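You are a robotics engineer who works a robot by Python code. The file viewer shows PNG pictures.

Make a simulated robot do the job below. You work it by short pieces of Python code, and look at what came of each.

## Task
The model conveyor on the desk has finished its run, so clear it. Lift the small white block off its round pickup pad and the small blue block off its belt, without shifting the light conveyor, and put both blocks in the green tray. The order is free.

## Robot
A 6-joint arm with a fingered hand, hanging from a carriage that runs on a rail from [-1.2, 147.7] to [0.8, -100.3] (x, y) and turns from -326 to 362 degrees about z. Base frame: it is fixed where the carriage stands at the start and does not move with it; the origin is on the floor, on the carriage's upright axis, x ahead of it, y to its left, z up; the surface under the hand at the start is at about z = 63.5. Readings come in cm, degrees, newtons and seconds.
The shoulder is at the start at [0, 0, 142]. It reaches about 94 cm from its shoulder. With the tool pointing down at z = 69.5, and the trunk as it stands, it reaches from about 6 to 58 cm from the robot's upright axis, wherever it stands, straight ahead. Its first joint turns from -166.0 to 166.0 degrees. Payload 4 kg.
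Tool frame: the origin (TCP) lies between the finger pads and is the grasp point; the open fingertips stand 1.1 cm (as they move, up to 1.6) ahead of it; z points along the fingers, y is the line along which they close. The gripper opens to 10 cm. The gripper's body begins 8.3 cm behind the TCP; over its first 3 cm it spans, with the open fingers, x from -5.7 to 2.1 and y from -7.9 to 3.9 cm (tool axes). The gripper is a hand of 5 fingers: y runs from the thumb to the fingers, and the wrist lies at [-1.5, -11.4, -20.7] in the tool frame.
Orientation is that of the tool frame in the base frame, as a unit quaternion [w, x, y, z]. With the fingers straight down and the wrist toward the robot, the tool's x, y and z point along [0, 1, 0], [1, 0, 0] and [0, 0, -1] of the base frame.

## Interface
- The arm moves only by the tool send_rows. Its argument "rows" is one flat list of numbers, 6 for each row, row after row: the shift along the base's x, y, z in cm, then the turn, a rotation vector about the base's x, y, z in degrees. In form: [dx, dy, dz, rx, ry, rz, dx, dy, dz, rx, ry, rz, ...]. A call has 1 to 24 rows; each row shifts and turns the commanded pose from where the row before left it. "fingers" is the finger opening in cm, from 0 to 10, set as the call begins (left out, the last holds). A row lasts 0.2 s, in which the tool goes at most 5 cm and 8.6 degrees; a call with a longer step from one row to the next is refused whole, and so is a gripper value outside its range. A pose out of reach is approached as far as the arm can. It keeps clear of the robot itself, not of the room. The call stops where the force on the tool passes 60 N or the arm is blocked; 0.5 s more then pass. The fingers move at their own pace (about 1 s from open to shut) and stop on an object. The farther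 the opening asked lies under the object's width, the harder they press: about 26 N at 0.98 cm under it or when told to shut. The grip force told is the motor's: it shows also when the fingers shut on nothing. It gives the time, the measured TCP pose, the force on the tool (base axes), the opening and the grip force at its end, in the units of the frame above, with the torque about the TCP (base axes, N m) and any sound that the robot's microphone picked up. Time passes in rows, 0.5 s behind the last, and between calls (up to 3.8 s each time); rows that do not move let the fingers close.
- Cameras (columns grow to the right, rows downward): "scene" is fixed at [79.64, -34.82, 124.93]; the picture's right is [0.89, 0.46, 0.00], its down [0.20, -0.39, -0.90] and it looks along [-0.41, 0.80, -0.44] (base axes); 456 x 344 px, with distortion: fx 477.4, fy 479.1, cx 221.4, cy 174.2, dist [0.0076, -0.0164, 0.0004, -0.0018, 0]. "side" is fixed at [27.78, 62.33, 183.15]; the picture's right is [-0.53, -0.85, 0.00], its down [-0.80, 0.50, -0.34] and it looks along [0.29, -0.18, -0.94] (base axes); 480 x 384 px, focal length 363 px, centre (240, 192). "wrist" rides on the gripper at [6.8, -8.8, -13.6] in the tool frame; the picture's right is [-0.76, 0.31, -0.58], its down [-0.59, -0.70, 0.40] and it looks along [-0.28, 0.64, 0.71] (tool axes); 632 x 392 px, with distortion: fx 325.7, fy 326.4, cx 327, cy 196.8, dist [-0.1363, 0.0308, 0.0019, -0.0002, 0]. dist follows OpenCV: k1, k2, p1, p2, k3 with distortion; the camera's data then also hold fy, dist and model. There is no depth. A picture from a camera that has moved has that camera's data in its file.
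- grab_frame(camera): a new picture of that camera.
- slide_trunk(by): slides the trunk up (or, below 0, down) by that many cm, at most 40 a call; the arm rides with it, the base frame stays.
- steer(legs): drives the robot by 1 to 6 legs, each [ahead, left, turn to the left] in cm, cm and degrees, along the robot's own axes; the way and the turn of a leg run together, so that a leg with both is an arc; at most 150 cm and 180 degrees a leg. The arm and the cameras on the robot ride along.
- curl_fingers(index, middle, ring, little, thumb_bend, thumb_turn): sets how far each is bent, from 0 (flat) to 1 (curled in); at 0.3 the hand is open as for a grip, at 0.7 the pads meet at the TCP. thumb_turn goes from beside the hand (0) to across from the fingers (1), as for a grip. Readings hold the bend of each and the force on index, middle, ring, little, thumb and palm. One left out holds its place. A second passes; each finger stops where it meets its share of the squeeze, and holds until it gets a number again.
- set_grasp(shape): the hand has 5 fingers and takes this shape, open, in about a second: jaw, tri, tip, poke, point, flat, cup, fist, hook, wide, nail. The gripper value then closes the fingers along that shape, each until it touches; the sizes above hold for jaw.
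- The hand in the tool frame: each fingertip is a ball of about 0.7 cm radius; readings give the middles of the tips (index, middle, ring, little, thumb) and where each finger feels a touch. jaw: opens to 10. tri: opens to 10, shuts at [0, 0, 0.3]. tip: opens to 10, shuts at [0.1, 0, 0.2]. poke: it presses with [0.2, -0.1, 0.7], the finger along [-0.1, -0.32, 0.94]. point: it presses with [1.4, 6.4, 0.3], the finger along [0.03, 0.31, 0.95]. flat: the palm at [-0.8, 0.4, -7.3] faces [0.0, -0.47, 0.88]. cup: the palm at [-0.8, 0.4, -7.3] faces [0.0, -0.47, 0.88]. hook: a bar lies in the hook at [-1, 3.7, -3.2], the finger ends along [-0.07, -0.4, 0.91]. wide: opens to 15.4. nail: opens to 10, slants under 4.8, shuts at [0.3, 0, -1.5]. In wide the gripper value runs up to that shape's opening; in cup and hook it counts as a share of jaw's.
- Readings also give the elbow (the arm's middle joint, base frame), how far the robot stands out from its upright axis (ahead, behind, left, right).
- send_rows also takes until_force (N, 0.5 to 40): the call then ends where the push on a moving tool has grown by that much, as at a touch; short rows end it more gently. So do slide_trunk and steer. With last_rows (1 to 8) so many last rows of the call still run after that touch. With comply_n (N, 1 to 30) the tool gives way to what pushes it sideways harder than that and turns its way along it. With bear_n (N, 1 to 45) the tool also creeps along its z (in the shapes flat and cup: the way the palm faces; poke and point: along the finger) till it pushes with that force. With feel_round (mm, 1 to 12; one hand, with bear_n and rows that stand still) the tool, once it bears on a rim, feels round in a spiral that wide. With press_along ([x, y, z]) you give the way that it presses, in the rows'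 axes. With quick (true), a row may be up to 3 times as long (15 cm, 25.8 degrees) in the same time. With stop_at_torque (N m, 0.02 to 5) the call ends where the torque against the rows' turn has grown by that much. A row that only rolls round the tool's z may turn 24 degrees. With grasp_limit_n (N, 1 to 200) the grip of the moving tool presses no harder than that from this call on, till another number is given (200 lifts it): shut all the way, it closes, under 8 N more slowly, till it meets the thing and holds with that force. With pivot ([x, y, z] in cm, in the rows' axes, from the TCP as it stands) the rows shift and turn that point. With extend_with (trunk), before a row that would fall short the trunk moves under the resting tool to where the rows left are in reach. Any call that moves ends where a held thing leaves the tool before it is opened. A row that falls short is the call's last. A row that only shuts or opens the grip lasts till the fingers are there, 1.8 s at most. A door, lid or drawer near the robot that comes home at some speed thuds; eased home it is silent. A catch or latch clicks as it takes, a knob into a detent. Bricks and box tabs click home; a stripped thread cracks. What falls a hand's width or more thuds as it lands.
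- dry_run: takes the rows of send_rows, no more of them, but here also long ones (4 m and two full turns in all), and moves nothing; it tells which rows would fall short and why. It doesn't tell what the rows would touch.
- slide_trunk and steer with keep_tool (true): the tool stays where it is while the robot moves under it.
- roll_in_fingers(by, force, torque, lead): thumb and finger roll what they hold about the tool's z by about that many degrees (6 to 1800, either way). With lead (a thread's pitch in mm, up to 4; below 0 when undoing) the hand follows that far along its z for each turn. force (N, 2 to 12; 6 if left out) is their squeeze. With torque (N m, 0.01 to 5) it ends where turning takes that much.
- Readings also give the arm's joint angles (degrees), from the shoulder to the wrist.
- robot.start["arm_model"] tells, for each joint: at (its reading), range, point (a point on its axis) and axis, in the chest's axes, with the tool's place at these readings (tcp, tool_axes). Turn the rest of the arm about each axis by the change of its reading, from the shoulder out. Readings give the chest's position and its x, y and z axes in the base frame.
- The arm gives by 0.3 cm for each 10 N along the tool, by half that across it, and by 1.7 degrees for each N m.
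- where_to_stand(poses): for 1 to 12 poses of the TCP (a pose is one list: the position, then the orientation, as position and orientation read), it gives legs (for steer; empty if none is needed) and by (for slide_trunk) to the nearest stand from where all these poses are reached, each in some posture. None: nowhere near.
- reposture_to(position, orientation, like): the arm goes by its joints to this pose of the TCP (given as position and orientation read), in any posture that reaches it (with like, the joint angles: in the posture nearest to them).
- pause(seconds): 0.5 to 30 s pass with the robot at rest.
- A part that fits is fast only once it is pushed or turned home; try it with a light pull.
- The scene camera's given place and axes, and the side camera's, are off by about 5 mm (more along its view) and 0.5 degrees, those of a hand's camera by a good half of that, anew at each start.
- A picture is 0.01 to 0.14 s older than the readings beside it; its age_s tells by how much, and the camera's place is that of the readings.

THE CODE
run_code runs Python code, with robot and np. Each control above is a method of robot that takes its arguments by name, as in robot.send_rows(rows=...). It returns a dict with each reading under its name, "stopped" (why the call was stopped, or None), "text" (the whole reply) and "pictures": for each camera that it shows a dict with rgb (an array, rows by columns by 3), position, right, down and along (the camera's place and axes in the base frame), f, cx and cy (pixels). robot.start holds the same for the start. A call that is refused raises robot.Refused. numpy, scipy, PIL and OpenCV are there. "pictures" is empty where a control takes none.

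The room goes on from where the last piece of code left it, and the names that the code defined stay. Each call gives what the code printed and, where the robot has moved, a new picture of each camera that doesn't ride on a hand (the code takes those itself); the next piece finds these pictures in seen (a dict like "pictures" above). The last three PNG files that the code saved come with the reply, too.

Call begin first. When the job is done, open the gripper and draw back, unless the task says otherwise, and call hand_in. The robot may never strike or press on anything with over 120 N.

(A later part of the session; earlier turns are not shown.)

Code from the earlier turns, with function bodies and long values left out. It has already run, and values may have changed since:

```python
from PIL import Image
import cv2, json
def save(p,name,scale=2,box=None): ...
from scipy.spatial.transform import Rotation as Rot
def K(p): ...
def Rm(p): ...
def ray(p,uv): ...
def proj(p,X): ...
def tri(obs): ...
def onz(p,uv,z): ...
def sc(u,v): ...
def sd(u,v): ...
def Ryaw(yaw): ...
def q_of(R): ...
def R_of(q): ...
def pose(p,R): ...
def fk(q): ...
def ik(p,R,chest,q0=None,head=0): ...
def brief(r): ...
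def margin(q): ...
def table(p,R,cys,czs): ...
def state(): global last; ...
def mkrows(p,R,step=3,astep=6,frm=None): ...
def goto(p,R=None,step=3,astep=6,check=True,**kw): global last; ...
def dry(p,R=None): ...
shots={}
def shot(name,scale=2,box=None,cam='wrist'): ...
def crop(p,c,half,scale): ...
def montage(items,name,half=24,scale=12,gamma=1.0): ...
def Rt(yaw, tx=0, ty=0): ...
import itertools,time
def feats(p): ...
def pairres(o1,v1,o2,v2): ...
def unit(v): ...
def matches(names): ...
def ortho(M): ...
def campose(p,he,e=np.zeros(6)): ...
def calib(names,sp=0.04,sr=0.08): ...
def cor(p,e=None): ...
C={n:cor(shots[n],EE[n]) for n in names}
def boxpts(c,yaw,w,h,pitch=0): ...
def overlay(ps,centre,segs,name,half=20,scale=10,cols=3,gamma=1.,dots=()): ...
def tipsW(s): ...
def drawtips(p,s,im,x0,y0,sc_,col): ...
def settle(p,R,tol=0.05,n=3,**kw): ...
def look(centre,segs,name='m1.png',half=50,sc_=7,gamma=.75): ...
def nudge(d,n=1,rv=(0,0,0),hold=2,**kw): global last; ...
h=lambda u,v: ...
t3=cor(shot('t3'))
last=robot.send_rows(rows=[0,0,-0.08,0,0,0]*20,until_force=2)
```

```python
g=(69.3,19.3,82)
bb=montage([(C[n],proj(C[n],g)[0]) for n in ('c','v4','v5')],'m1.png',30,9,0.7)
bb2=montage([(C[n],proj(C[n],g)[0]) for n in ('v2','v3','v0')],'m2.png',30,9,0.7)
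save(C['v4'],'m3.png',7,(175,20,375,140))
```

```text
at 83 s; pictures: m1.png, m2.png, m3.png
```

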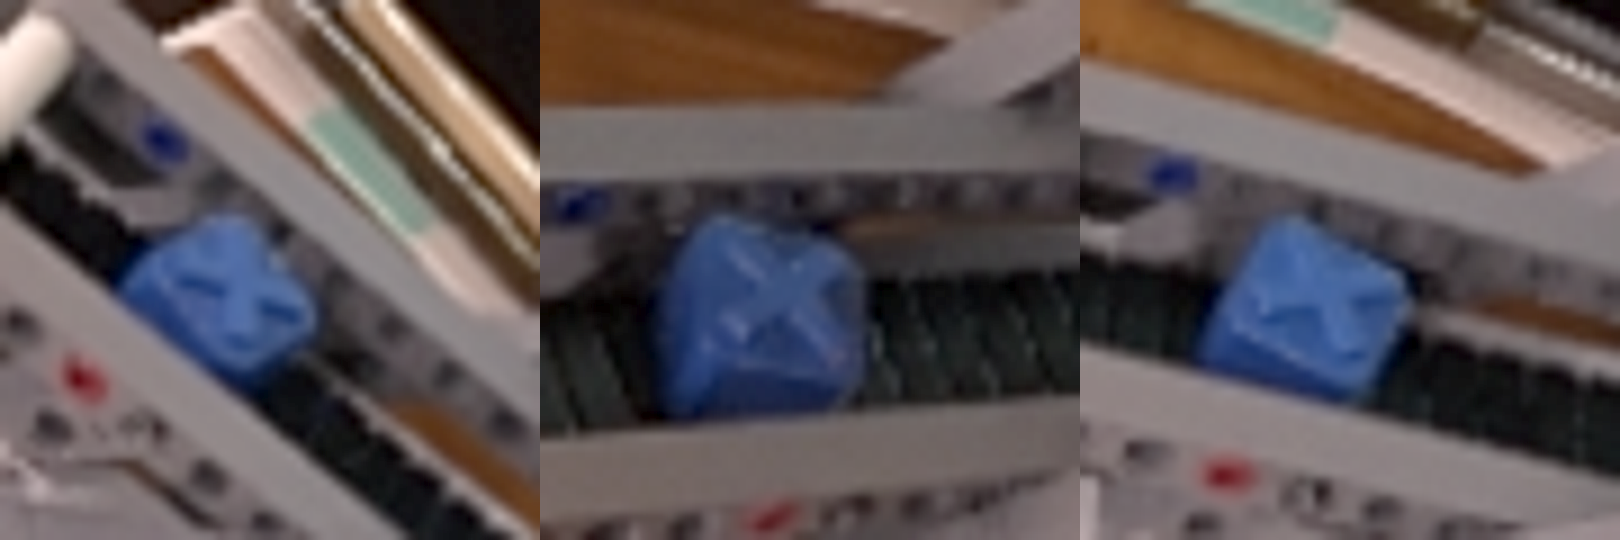

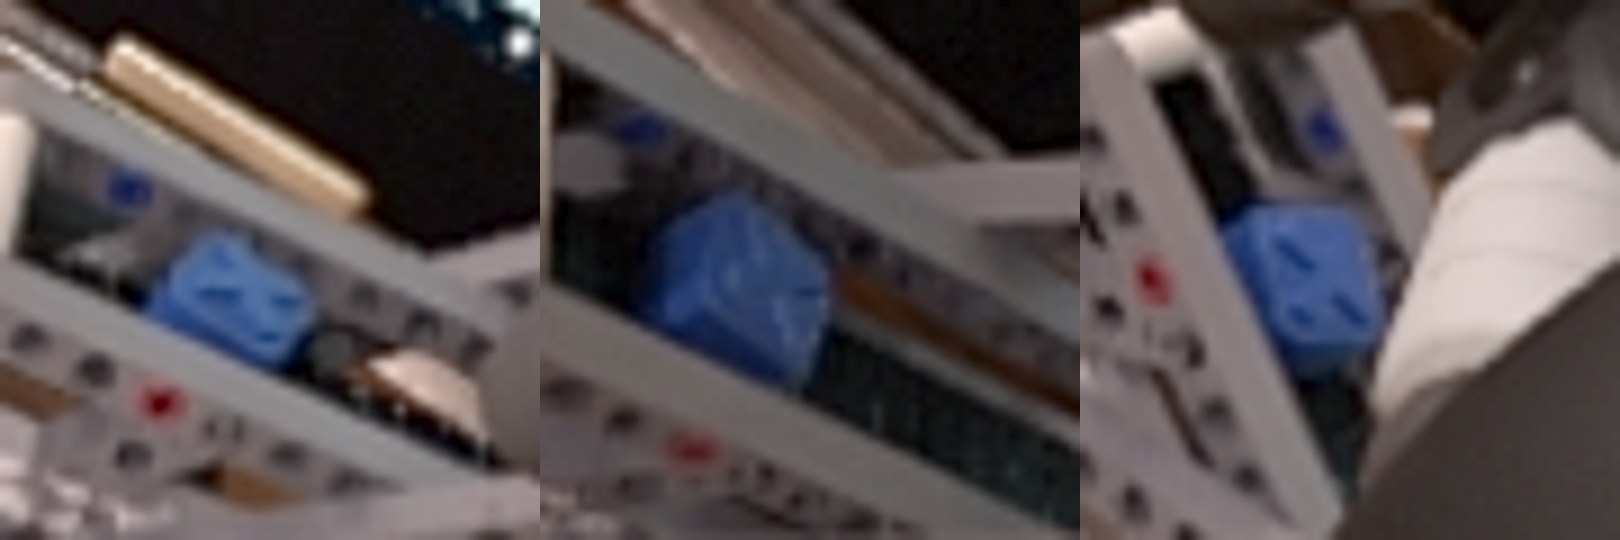

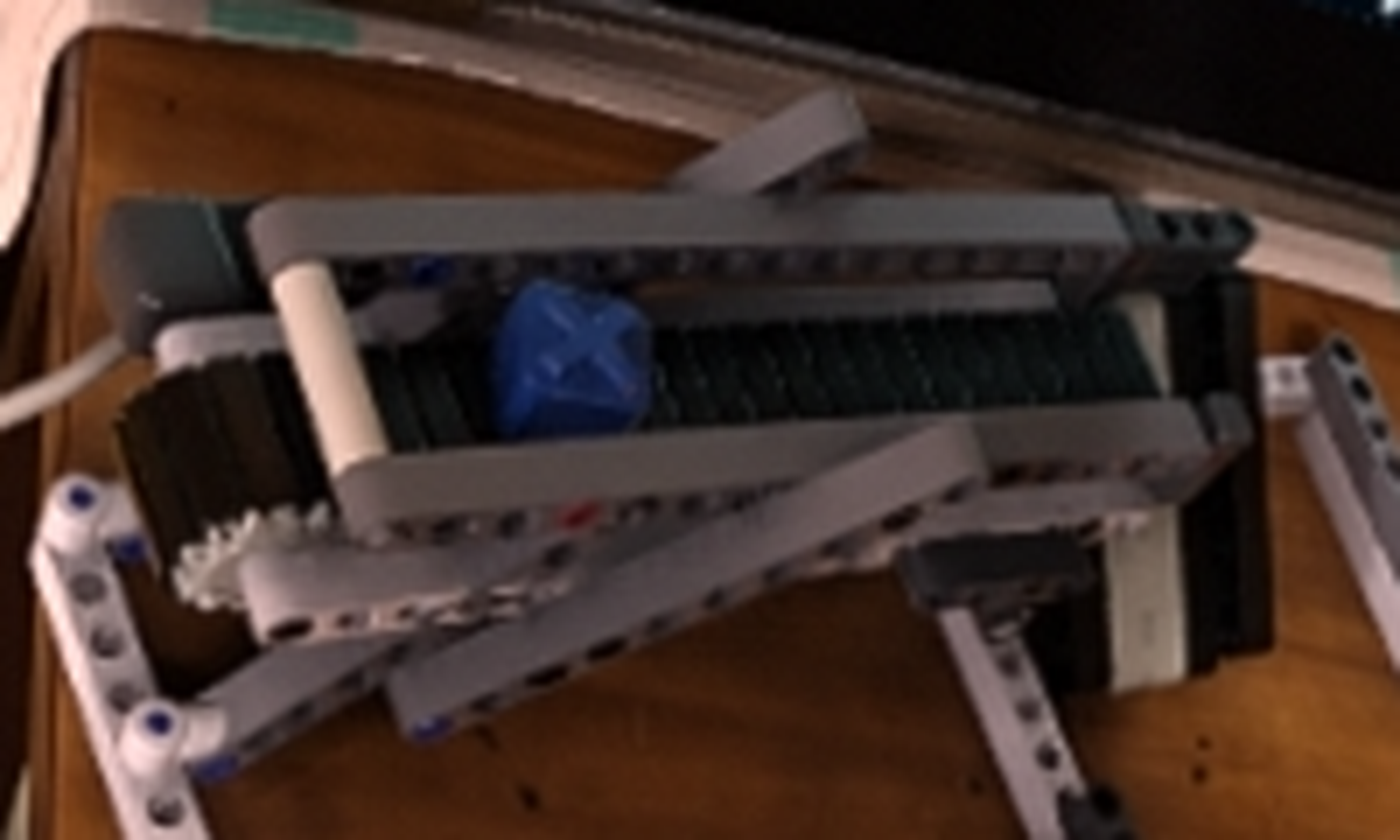

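```python
Xb,res=tri([bb(238,295),bb(785,295),bb(1325,297),bb2(250,290),bb2(775,290),bb2(1318,280)]);print('blue X',Xb,res)
print('red pin',tri([bb(85,380),bb(773,517),bb(1228,475),bb2(160,403),bb2(695,450),bb2(1152,283)]))
print('blue pin',tri([bb(165,143),bb(578,205),bb(1173,175),bb2(128,188),bb2(645,128),bb2(1322,130)]))
def topview(p,c,yaw,z,L=(-6,9),Wd=(-3.5,3.5),ppc=50,gamma=.7,grid=True,slope=0):
    u=np.array([np.cos(np.radians(yaw)),np.sin(np.radians(yaw)),slope]);v=np.array([-u[1],u[0],0])
    s=np.arange(L[0],L[1],1/ppc);t=np.arange(Wd[1],Wd[0],-1/ppc)
    X=np.array([c[0],c[1],z])+s[None,:,None]*u+t[:,None,None]*v
    uv=proj(p,X.reshape(-1,3)).reshape(len(t),len(s),2).astype(np.float32)
    im=cv2.remap(p['rgb'],uv[...,0],uv[...,1],cv2.INTER_CUBIC); im=(255*(im/255.)**gamma).astype(np.uint8)
    if grid:
        for a1 in range(int(np.ceil(L[0])),int(L[1])+1):
            for b1 in range(int(np.ceil(Wd[0])),int(Wd[1])+1):
                cv2.circle(im,(int((a1-L[0])*ppc),int((Wd[1]-b1)*ppc)),3 if a1==b1==0 else 1,(255,255,0) if a1 and b1 else (255,0,0),-1)
    return im
ims=[topview(C[n],Xb,-71,Xb[2]-0.3) for n in ('c','v4','v5','v3','v2','v0')]
Image.fromarray(np.vstack([np.hstack(ims[i:i+2]) for i in (0,2,4)])).save('m1.png')
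```

```text
blue X [69.18 19.41 81.63] [0.04, 0.06, 0.04, 0.06, 0.04, 0.08]
red pin (array([67.13, 19.47, 81.18]), [0.01, 0.01, 0.01, 0.01, 0.01, 0.02])
blue pin (array([69.86, 21.28, 81.43]), [0.02, 0.03, 0.01, 0.01, 0.03, 0.02])
at 83 s; pictures: m1.png
```

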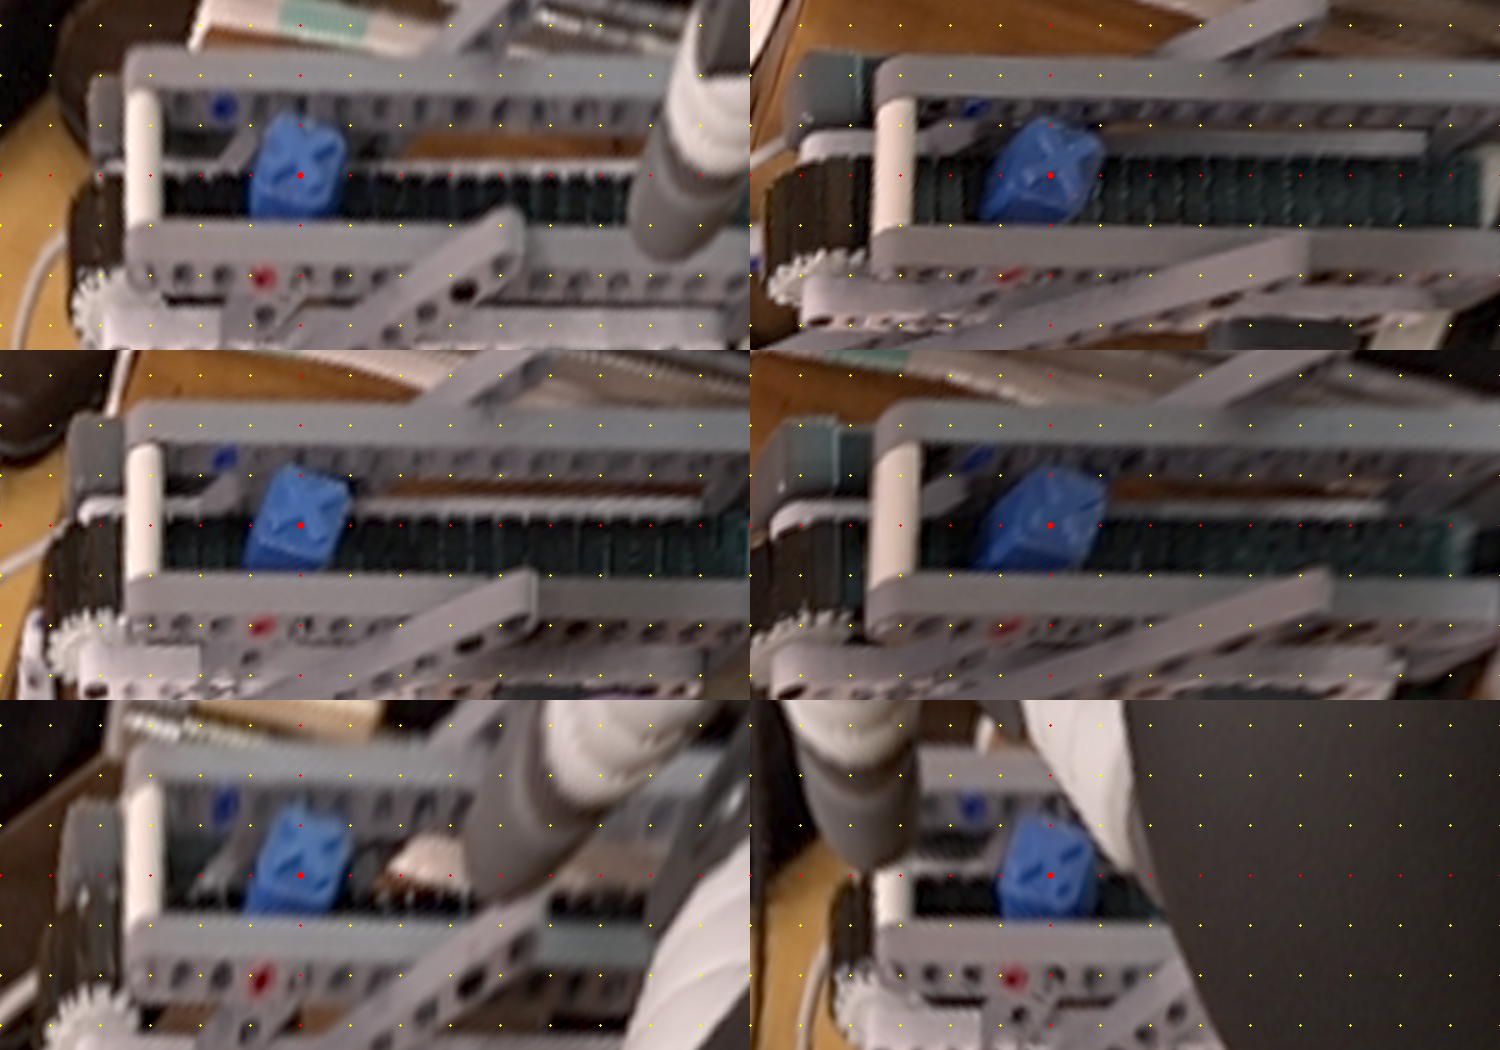

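```python
YB=-71
def tv(i,u,v,names_=('c','v4','v5','v3','v2','v0'),z=Xb[2]-0.3):
    p=C[names_[i]];u-=750*(i%2);v-=350*(i//2)
    U=np.array([np.cos(np.radians(YB)),np.sin(np.radians(YB)),0]);V=np.array([-U[1],U[0],0])
    X=np.array([Xb[0],Xb[1],z])+(u/50-6)*U+(3.5-v/50)*V
    return p,proj(p,X)[0]
U=np.array([np.cos(np.radians(YB)),np.sin(np.radians(YB)),0]);V=np.array([-U[1],U[0],0])
def st(X): d=np.array(X)-Xb; return np.round([d@U,d@V,X[2]],2)
X,r_=tri([tv(0,510,215),tv(1,1300,238),tv(2,527,573),tv(3,1322,572),tv(4,530,900)]);print('diag top',st(X),r_)
X,r_=tri([tv(0,145,160),tv(1,895,163),tv(2,145,510),tv(3,896,510),tv(4,144,855)]);print('crossbar',st(X),r_)
for lean in (0,3,6):
  for yaw in (-71,-76):
    best=[]
    for cy in range(28,46,3):
        for cz in range(106,128,3):
            qs=[ik(np.array([69.2,19.4,z]),Rt(yaw,0,lean),np.array([-0.3,cy,cz]),[0,70,0,15,62,-50,8]) for z in (81.5,87)]
            if max(e for q,e in qs)<0.05: best.append((round(min(margin(q) for q,e in qs),1),cy,cz,qs[0][0].tolist()))
    print(lean,yaw,Rt(yaw,0,lean).apply([0,0,1]).round(2),sorted(best)[-1:])
```

```text
diag top [ 3.88 -1.96 82.53] [0.02, 0.06, 0.04, 0.03, 0.1]
crossbar [-3.13  0.23 81.41] [0.03, 0.03, 0.01, 0.02, 0.04]
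0 -71 [ 0.  0. -1.] [(10.5, 37, 115, [0.1, 73.0, 0.0, 13.5, 66.5, -51.7, 5.5])]
0 -76 [ 0.  0. -1.] []
3 -71 [ 0.05  0.02 -1.  ] [(16.9, 40, 121, [3.7, 64.9, 0.0, 19.6, 57.3, -50.2, 12.7])]
3 -76 [ 0.05  0.01 -1.  ] [(10.4, 40, 115, [2.8, 73.3, 0.0, 12.4, 64.2, -51.2, 11.4])]
6 -71 [ 0.1   0.03 -0.99] [(21.0, 43, 124, [7.3, 60.6, 0.0, 23.0, 49.5, -48.7, 18.0])]
6 -76 [ 0.1   0.03 -0.99] [(15.7, 40, 121, [3.4, 64.7, 0.0, 19.7, 58.5, -49.9, 17.8])]
at 83 s; pictures: none, as the robot has not moved
```

```python
last=robot.slide_trunk(by=12); last=robot.steer(legs=[[0,-18,0]]); state(); brief(last)
ch=np.array(last['chest position'])
Rb=Rt(-72,0,3)
wps=[(np.array([65,ch[1]-5,89]),Rt(-30,0,2)),(np.array([69.2,ch[1]-20.6,ch[2]-31]),Rb)]
p0,R0,q=np.array(last['position']),R_of(last['orientation']),last['joint angles']
for p1,R1 in wps:
    for f in (.25,.5,.75,1):
        q,e=ik(p0+(p1-p0)*f,Rot.from_rotvec((R1*R0.inv()).as_rotvec()*f)*R0,ch,q); print(q,e)
    p0,R0=p1,R1
```

```text
{'stopped': None, 'position': [63.99, 78.36, 86.06], 'orientation': [0.001, 0.677, 0.736, 0.0], 'ft_force': [0.1, 0.0, 0.9], 'gripper_width': 2.46, 'gripper_force': 0.0, 'finger forces': [0.1, 0.0, 0.0, 0.1, 0.1, 0.0], 'joint angles': [-18.5, 32.0, 0.0, 70.5, 19.8, -65.0, -7.1], 'chest position': [-0.41, 61.05, 132.98]} 
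[-15.6  31.    0.   73.5  29.  -66.2 -10.9] 0.0
[-12.4  31.4   0.   74.5  37.8 -66.6 -14.5] 0.0
[ -9.   32.8   0.   73.8  45.3 -66.3 -17.1] 0.0
[ -5.1  35.    0.   71.5  51.2 -65.5 -18.2] 0.0
[ -3.9  42.1   0.   65.2  64.  -63.6 -22.6] 0.0
[ -2.   50.    0.   56.3  71.7 -61.  -22. ] 0.0
[  0.3  58.9   0.   43.8  74.5 -58.1 -15.9] 0.0
[  2.9  70.8   0.   23.4  70.4 -54.5  -1.5] 0.0
at 87 s; pictures: scene, side
```

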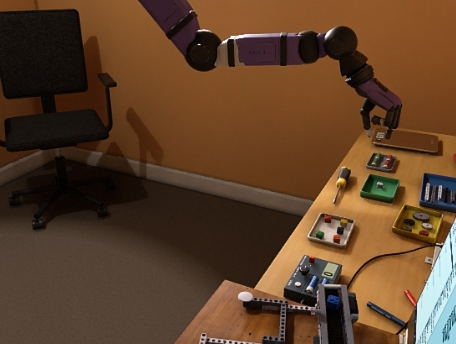

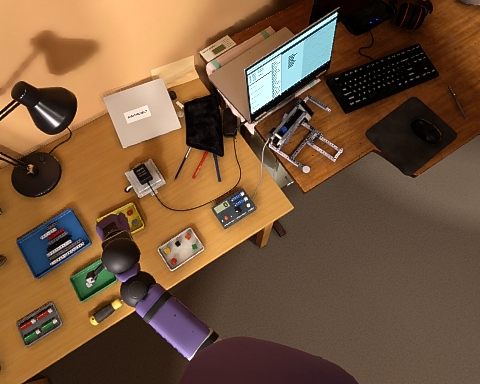

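```python
for p1,R1 in wps: goto(p1,R1,step=2,astep=4)
state(); brief(last)
last=robot.steer(legs=[[0,-21,0]]); state(); brief(last)
last=robot.slide_trunk(by=-10); state(); brief(last)
e1=cor(shot('e1')); print(proj(e1,Xb)*2)
```

```text
{'stopped': None, 'position': [69.31, 40.57, 101.86], 'orientation': [-0.008, 0.987, 0.162, 0.023], 'ft_force': [-0.2, -0.3, -0.1], 'gripper_width': 2.46, 'gripper_force': 0.0, 'finger forces': [0.0, 0.0, 0.0, 0.0, 0.0, 0.0], 'joint angles': [2.9, 71.2, 0.0, 22.3, 69.2, -54.7, -0.9], 'chest position': [-0.41, 61.04, 132.98]} 
{'stopped': None, 'position': [69.33, 19.79, 101.8], 'orientation': [-0.008, 0.987, 0.161, 0.022], 'ft_force': [0.4, -0.1, -0.5], 'gripper_width': 2.46, 'gripper_force': 0.1, 'finger forces': [0.0, 0.0, 0.0, 0.0, 0.0, 0.0], 'joint angles': [2.9, 71.2, 0.0, 22.3, 69.2, -54.7, -0.9], 'chest position': [-0.36, 40.33, 133.01]} 
{'stopped': None, 'position': [69.39, 19.86, 91.86], 'orientation': [-0.008, 0.987, 0.161, 0.022], 'ft_force': [-0.1, 0.1, 0.2], 'gripper_width': 2.46, 'gripper_force': 0.1, 'finger forces': [0.0, 0.0, 0.1, 0.1, 0.1, 0.0], 'joint angles': [2.9, 71.2, 0.0, 22.4, 69.2, -54.7, -0.9], 'chest position': [-0.4, 40.26, 123.01]} 
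[[507.40086164 598.84960045]]
at 98 s; pictures: scene, side, e1.png
```

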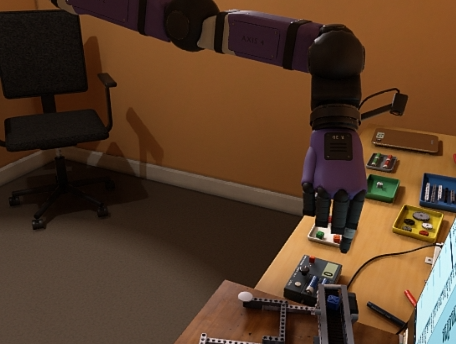

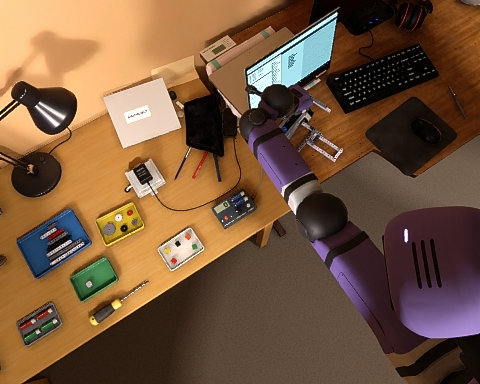

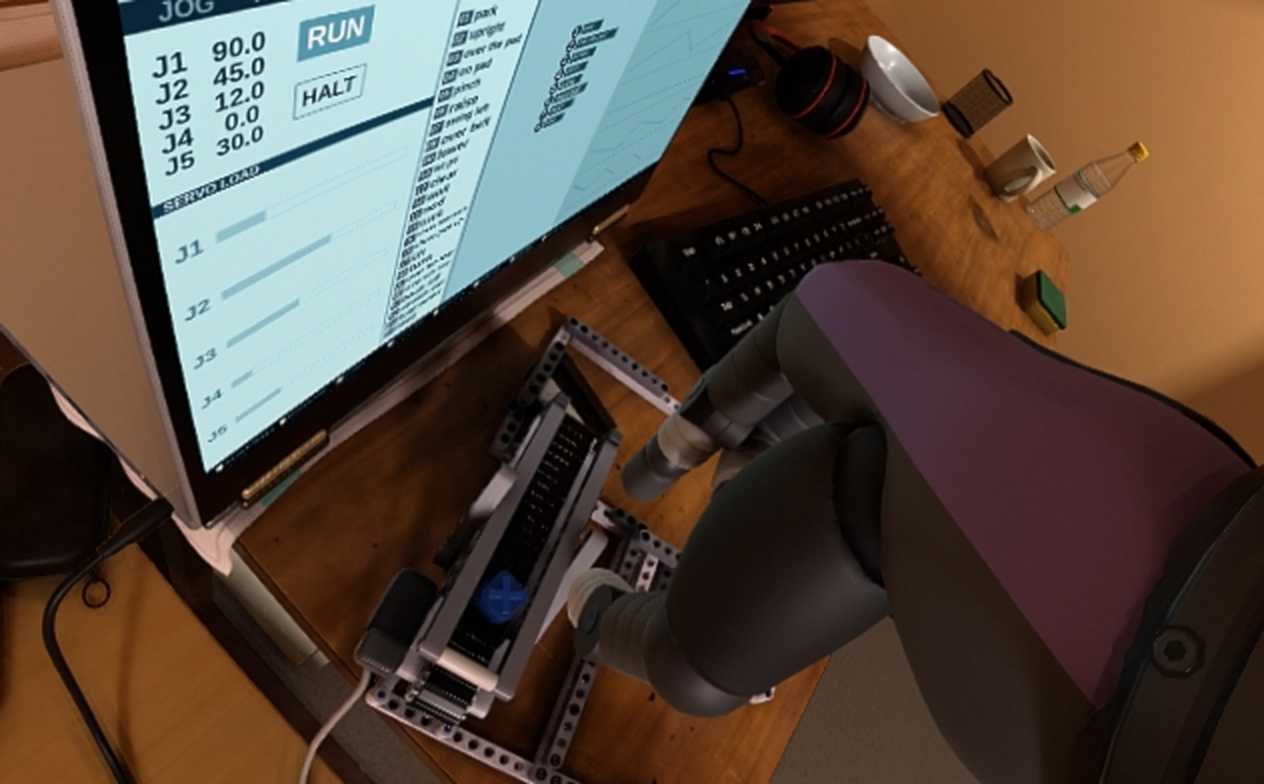

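```python
last=robot.slide_trunk(by=-4); state(); brief(last)
e2=cor(shot('e2'))
goto((66.5,18.8,87),Rb,step=1); state(); brief(last)
e3=cor(shot('e3'))
goto((68.7,19.6,85.5),Rb,step=1); state(); brief(last)
e4=cor(shot('e4'))
ims=[topview(p,Xb,-71,z,L=(-5,6),Wd=(-3,3),ppc=60,gamma=.55) for p in (e1,e2,e3,e4) for z in (81.5,)]
Image.fromarray(np.vstack([np.hstack(ims[i:i+2]) for i in (0,2)])).save('m1.png')
```

```text
{'stopped': None, 'position': [69.36, 19.89, 87.9], 'orientation': [-0.008, 0.987, 0.161, 0.022], 'ft_force': [0.0, 0.2, 0.0], 'gripper_width': 2.46, 'gripper_force': 0.0, 'finger forces': [0.0, 0.0, 0.0, 0.0, 0.0, 0.0], 'joint angles': [2.9, 71.1, 0.0, 22.3, 69.1, -54.6, -0.8], 'chest position': [-0.43, 40.21, 119.1]} 
{'stopped': None, 'position': [66.52, 18.59, 86.86], 'orientation': [-0.002, 0.987, 0.157, 0.025], 'ft_force': [0.9, -0.3, 0.1], 'gripper_width': 2.46, 'gripper_force': 0.1, 'finger forces': [0.0, 0.1, 0.0, 0.0, 0.1, 0.0], 'joint angles': [3.5, 63.7, 0.0, 37.5, 79.7, -56.3, -13.7], 'chest position': [-0.43, 40.21, 119.1]} 
{'stopped': None, 'position': [68.79, 19.73, 85.67], 'orientation': [-0.005, 0.987, 0.157, 0.03], 'ft_force': [-0.8, -0.5, -0.2], 'gripper_width': 2.46, 'gripper_force': 0.2, 'finger forces': [0.1, 0.0, 0.0, 0.0, 0.0, 0.0], 'joint angles': [2.8, 66.8, 0.0, 27.4, 69.8, -54.5, -1.0], 'chest position': [-0.43, 40.21, 119.1]}
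at 103 s; pictures: scene, side, e3.png, e4.png, m1.png
```

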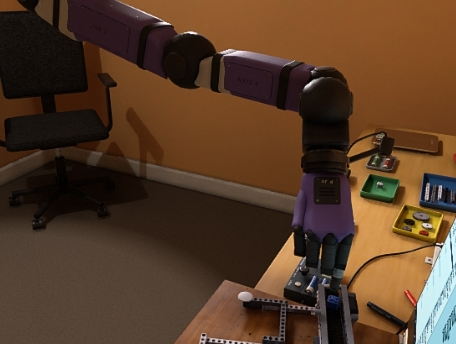

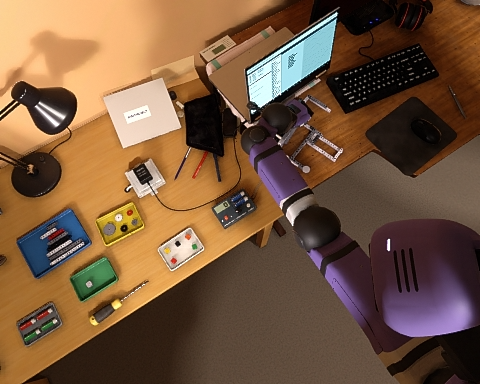

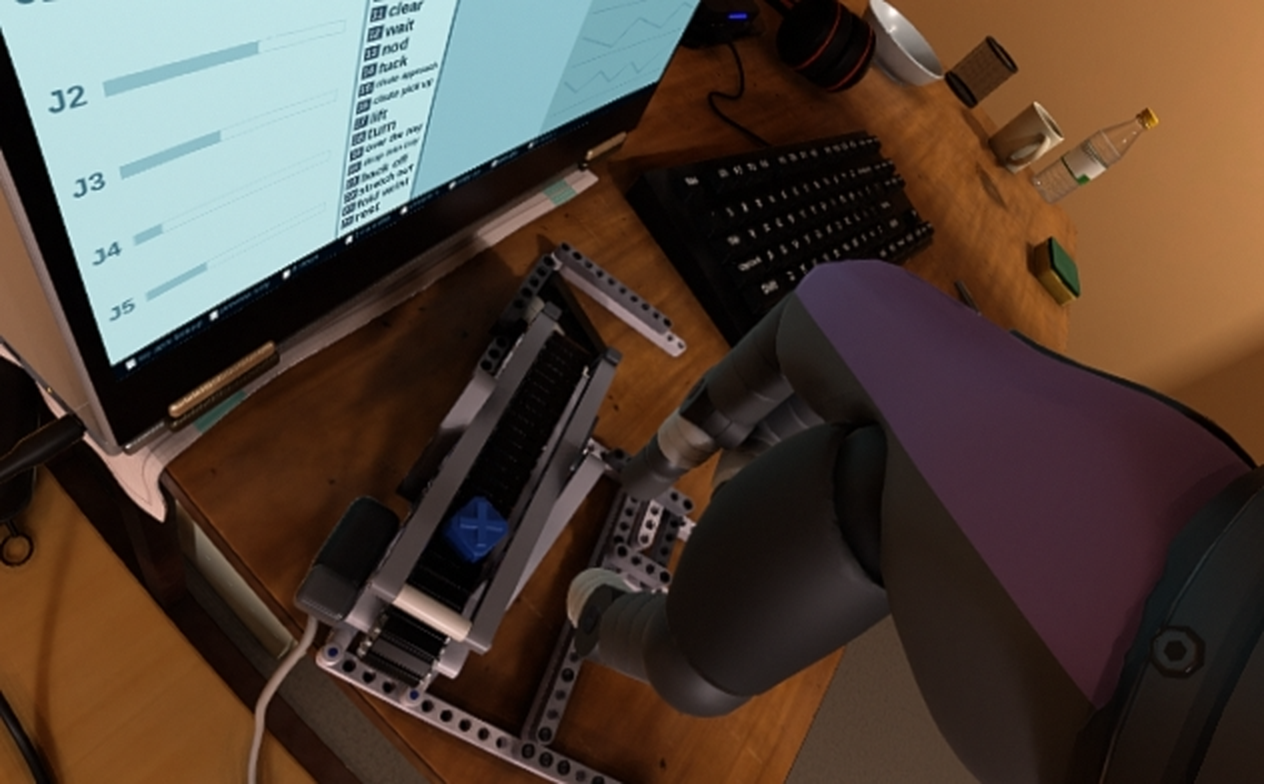

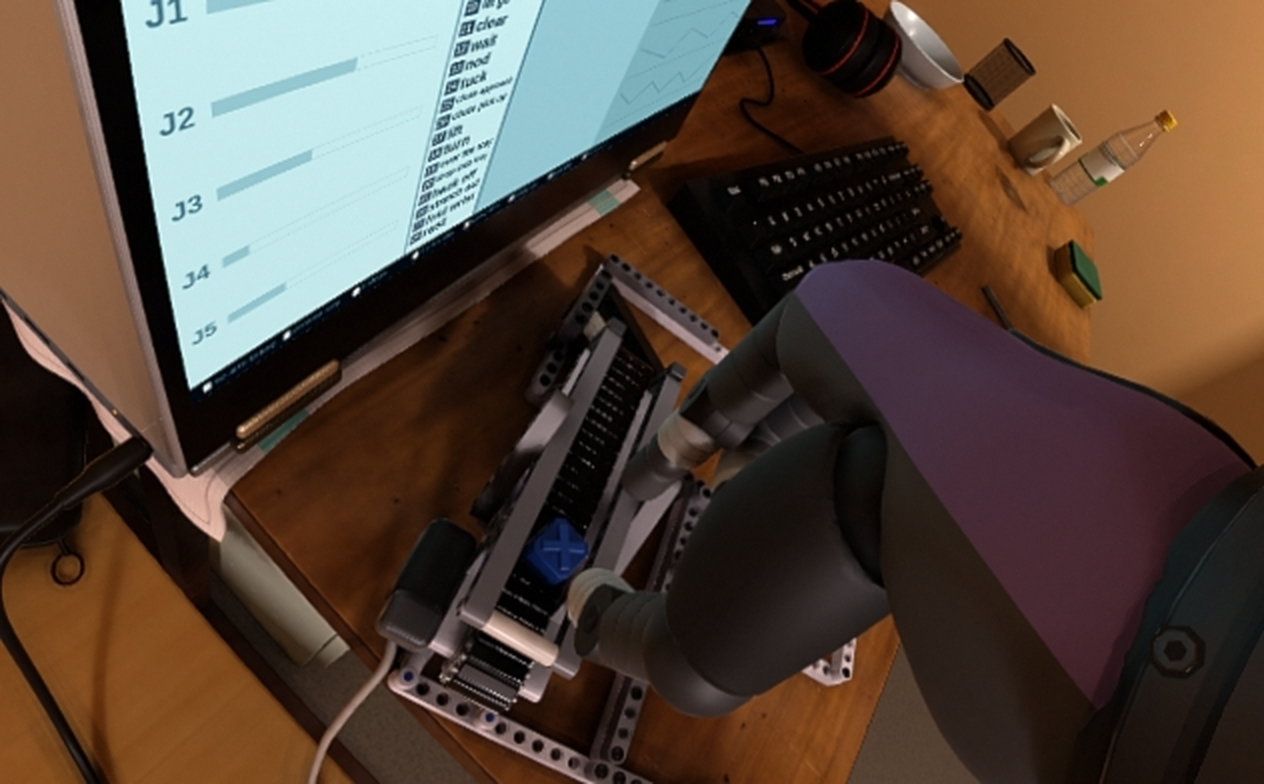

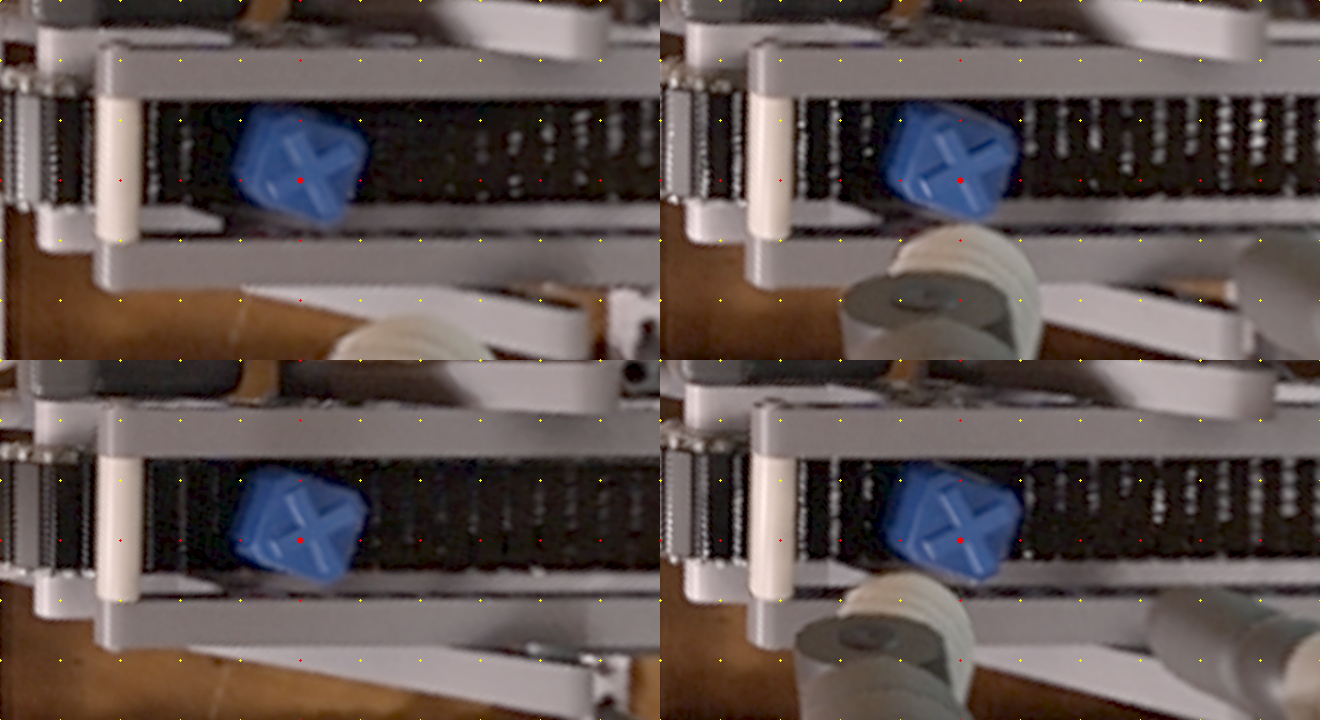

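```python
goto((66.0,21.5,87),Rt(-66,0,3),step=1); state(); e5=cor(shot('e5')); brief(last)
Rb=Rt(-76,0,3)
goto((69.3,19.4,85.5),Rb,step=1,fingers=3.0); nudge((0,0,0),fingers=2.2,hold=4); state(); e6=cor(shot('e6')); brief(last); print(last['fingertips'])
names2=['b','c','v0','v2','v3','v4','v5','e1','e2','e3','e4','e5','e6']
_m=matches
def matches(names):
    out=[];rs=np.random.RandomState(0)
    for i,j,A,B in _m(names):
        k=rs.permutation(len(A))[:70]; out.append((i,j,A[k],B[k]))
    return out
t=time.time();HE2,EE2=calib(names2,0.06,0.12);print(time.time()-t)
```

```text
!! time_s: 103.9
position: [66.27, 21.39, 86.7]
orientation: [-0.006, 0.979, 0.203, 0.026]
ft_force: [-0.1, -0.9, 0.2]
torque: [0.04, 0.01, 0.0]
gripper_width: 2.46
gripper_force: 0.1
shape: tip
bend: [0.58, 0.91, 0.94, 0.96, 0.59, 1.0]
finger forces: [0.1, 0.1, 0.2, 0.1, 0.0, 0.0]
fingertips: [[0.02, 1.97, 0.37], [-0.9, -1.29, -3.26], [-2.29, -1.57, -4.07], [-3.21, -1.55, -4.91], [-0.07, -2.11, 0.35]]
joint angles: [1.5, 60.1, 0.0, 45.9, 83.5, -58.1, -22.2]
elbow: [33.66, 39.3, 103.86]
out of reach, approached as far as the arm can: row 4 (row 4: joint 4 at its end (1 is at the shoulder); short by 0.3 cm and 0.0 degrees)
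joints allow a turn about the tool's z of: [10.0, -40.0]
trunk travel left (down, up): [-30.2, 29.8]
robot x, y, heading: [-0.2, 40.42, 0.1]
stands out: [69.9, 9.4, 12.4, 23.8]
chest position: [-0.44, 40.21, 119.1]
chest axes: [[1.0, -0.0029, -0.0002], [0.0029, 1.0, 0.0], [0.0002, 0.0, 1.0]]
{'stopped': None, 'position': [66.31, 21.36, 86.73], 'orientation': [-0.007, 0.979, 0.203, 0.025], 'ft_force': [0.8, 0.1, 0.5], 'gripper_width': 2.46, 'gripper_force': 0.0, 'finger forces': [0.0, 0.0, 0.0, 0.2, 0.1, 0.0], 'joint angles': [1.5, 60.2, 0.0, 45.7, 83.5, -58.1, -22.1], 'chest position': [-0.43, 40.21, 119.1]} 
None [69.26, 19.23, 85.41] F [-0.5, 0.8, -0.6] [0.1, 0.1, 0.1, 0.1, 0.0, 0.1] w 2.42 0.0 {}
{'stopped': None, 'position': [69.27, 19.23, 85.41], 'orientation': [-0.002, 0.992, 0.122, 0.023], 'ft_force': [0.1, -0.5, 0.5], 'gripper_width': 2.28, 'gripper_force': 0.1, 'finger forces': [0.0, 0.0, 0.1, 0.0, 0.1, 0.1], 'joint angles': [3.0, 75.4, 0.0, 7.4, 61.2, -49.8, 14.9], 'chest position': [-0.43, 40.21, 119.1]} 
[[0.03, 1.69, 0.3], [-0.92, -1.08, -3.16], [-2.32, -1.63, -3.99], [-3.38, -1.57, -4.87], [0.03, -1.89, 0.25]]
57 2501
before 0.6409333294960416
after 0.1409127633240487 he [ 0.476 -0.341 -0.479  0.065  0.284 -0.004] sd [0.077 0.063 0.115 0.091 0.092 0.118]
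[[-0.02  0.05 -0.02 -0.02  0.04 -0.  ]
 [-0.02  0.04  0.03  0.01 -0.03  0.02]
 [ 0.02 -0.04  0.01 -0.02  0.01 -0.1 ]
 [-0.04 -0.04  0.02  0.05 -0.03  0.07]
 [ 0.05 -0.01  0.02 -0.03 -0.04  0.06]
 [ 0.02  0.01 -0.04 -0.02 -0.02  0.04]
 [ 0.01 -0.   -0.06  0.01 -0.01 -0.  ]
 [-0.02  0.01 -0.04  0.04  0.   -0.1 ]
 [-0.01 -0.05 -0.01 -0.08  0.01 -0.07]
 [-0.06  0.09  0.04 -0.01  0.    0.03]
 [-0.04 -0.05 -0.03  0.04 -0.02  0.05]
 [-0.02 -0.08  0.06  0.03  0.07  0.02]
 [ 0.13  0.08  0.01 -0.    0.01  0.02]]
90.42158651351929
at 108 s; pictures: scene, side, e5.png, e6.png
```

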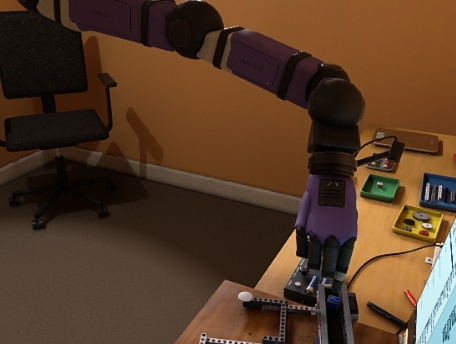

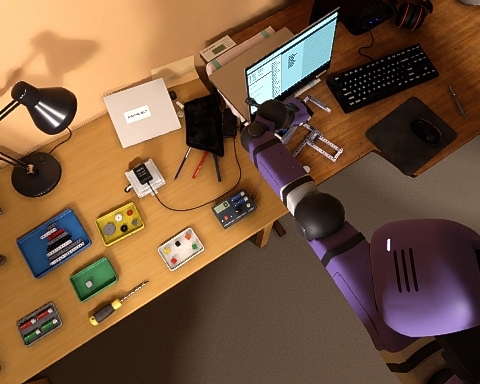

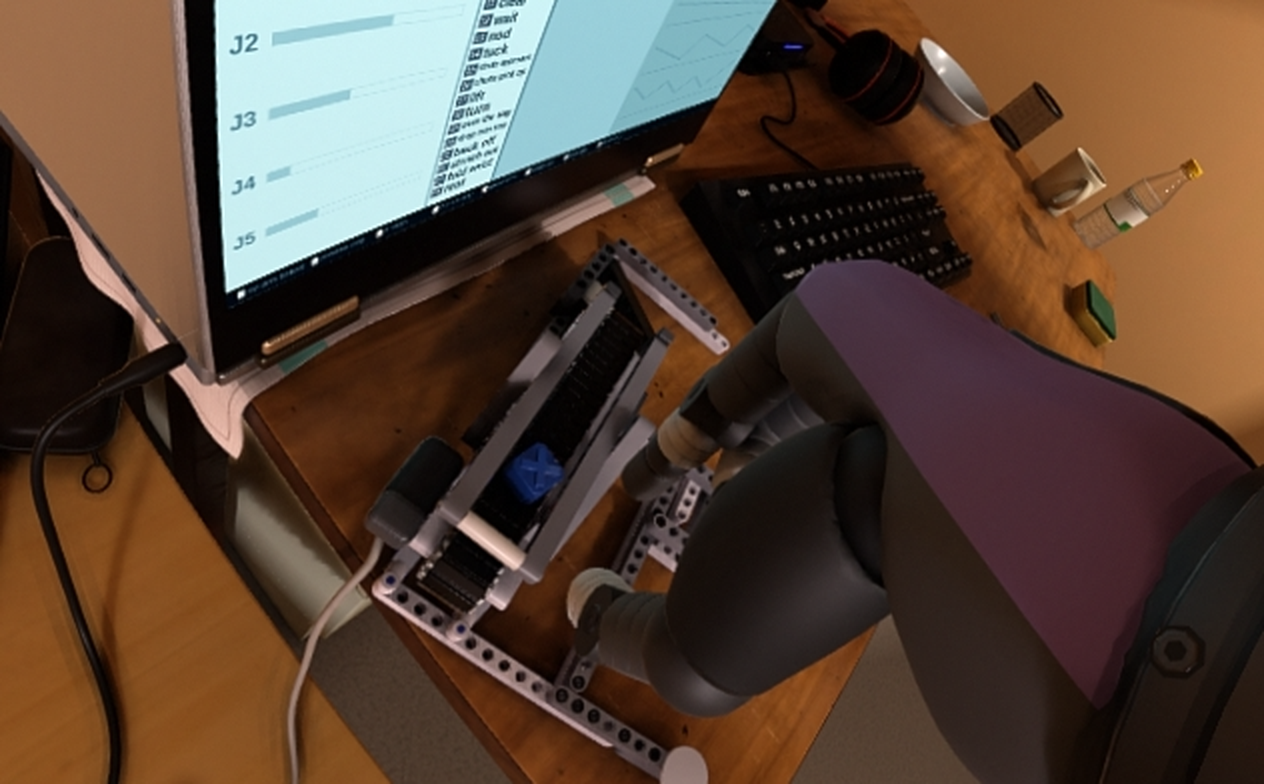

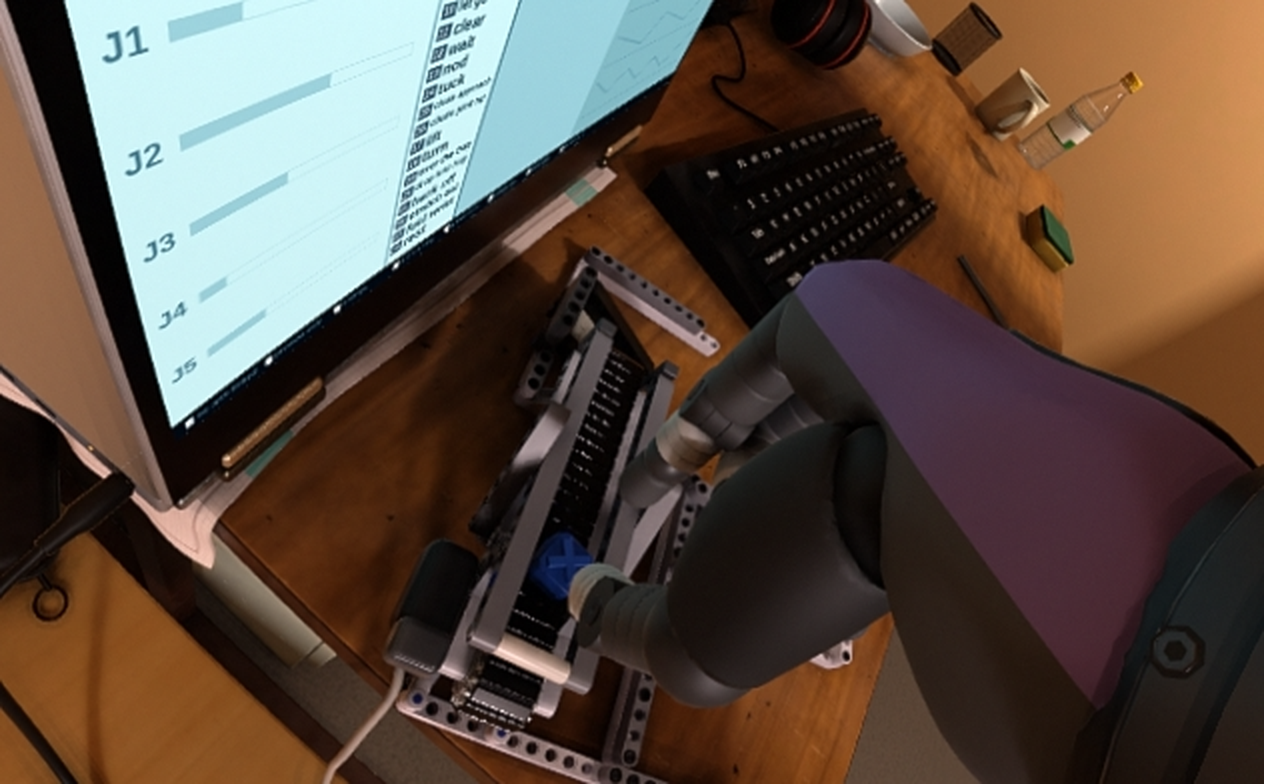

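```python
E={n:cor(shots[n],EE2[n]) for n in ('e1','e2','e3','e4','e5','e6')}
be=montage([(E[n],proj(E[n],Xb)[0]) for n in ('e1','e3','e5')],'m1.png',22,12,0.55)
be2=montage([(E[n],proj(E[n],Xb)[0]) for n in ('e2','e4','e6')],'m2.png',22,12,0.55)
ims=[topview(E[n],Xb,-71,81.8,L=(-5,6),Wd=(-3,3),ppc=60,gamma=.55) for n in ('e3','e5','e4','e6')]+[topview(C[n],Xb,-71,81.8,L=(-5,6),Wd=(-3,3),ppc=60,gamma=.55) for n in ('c','v4')]
Image.fromarray(np.vstack([np.hstack(ims[i:i+2]) for i in (0,2,4)])).save('m3.png')
```

```text
at 108 s; pictures: m1.png, m2.png, m3.png
```

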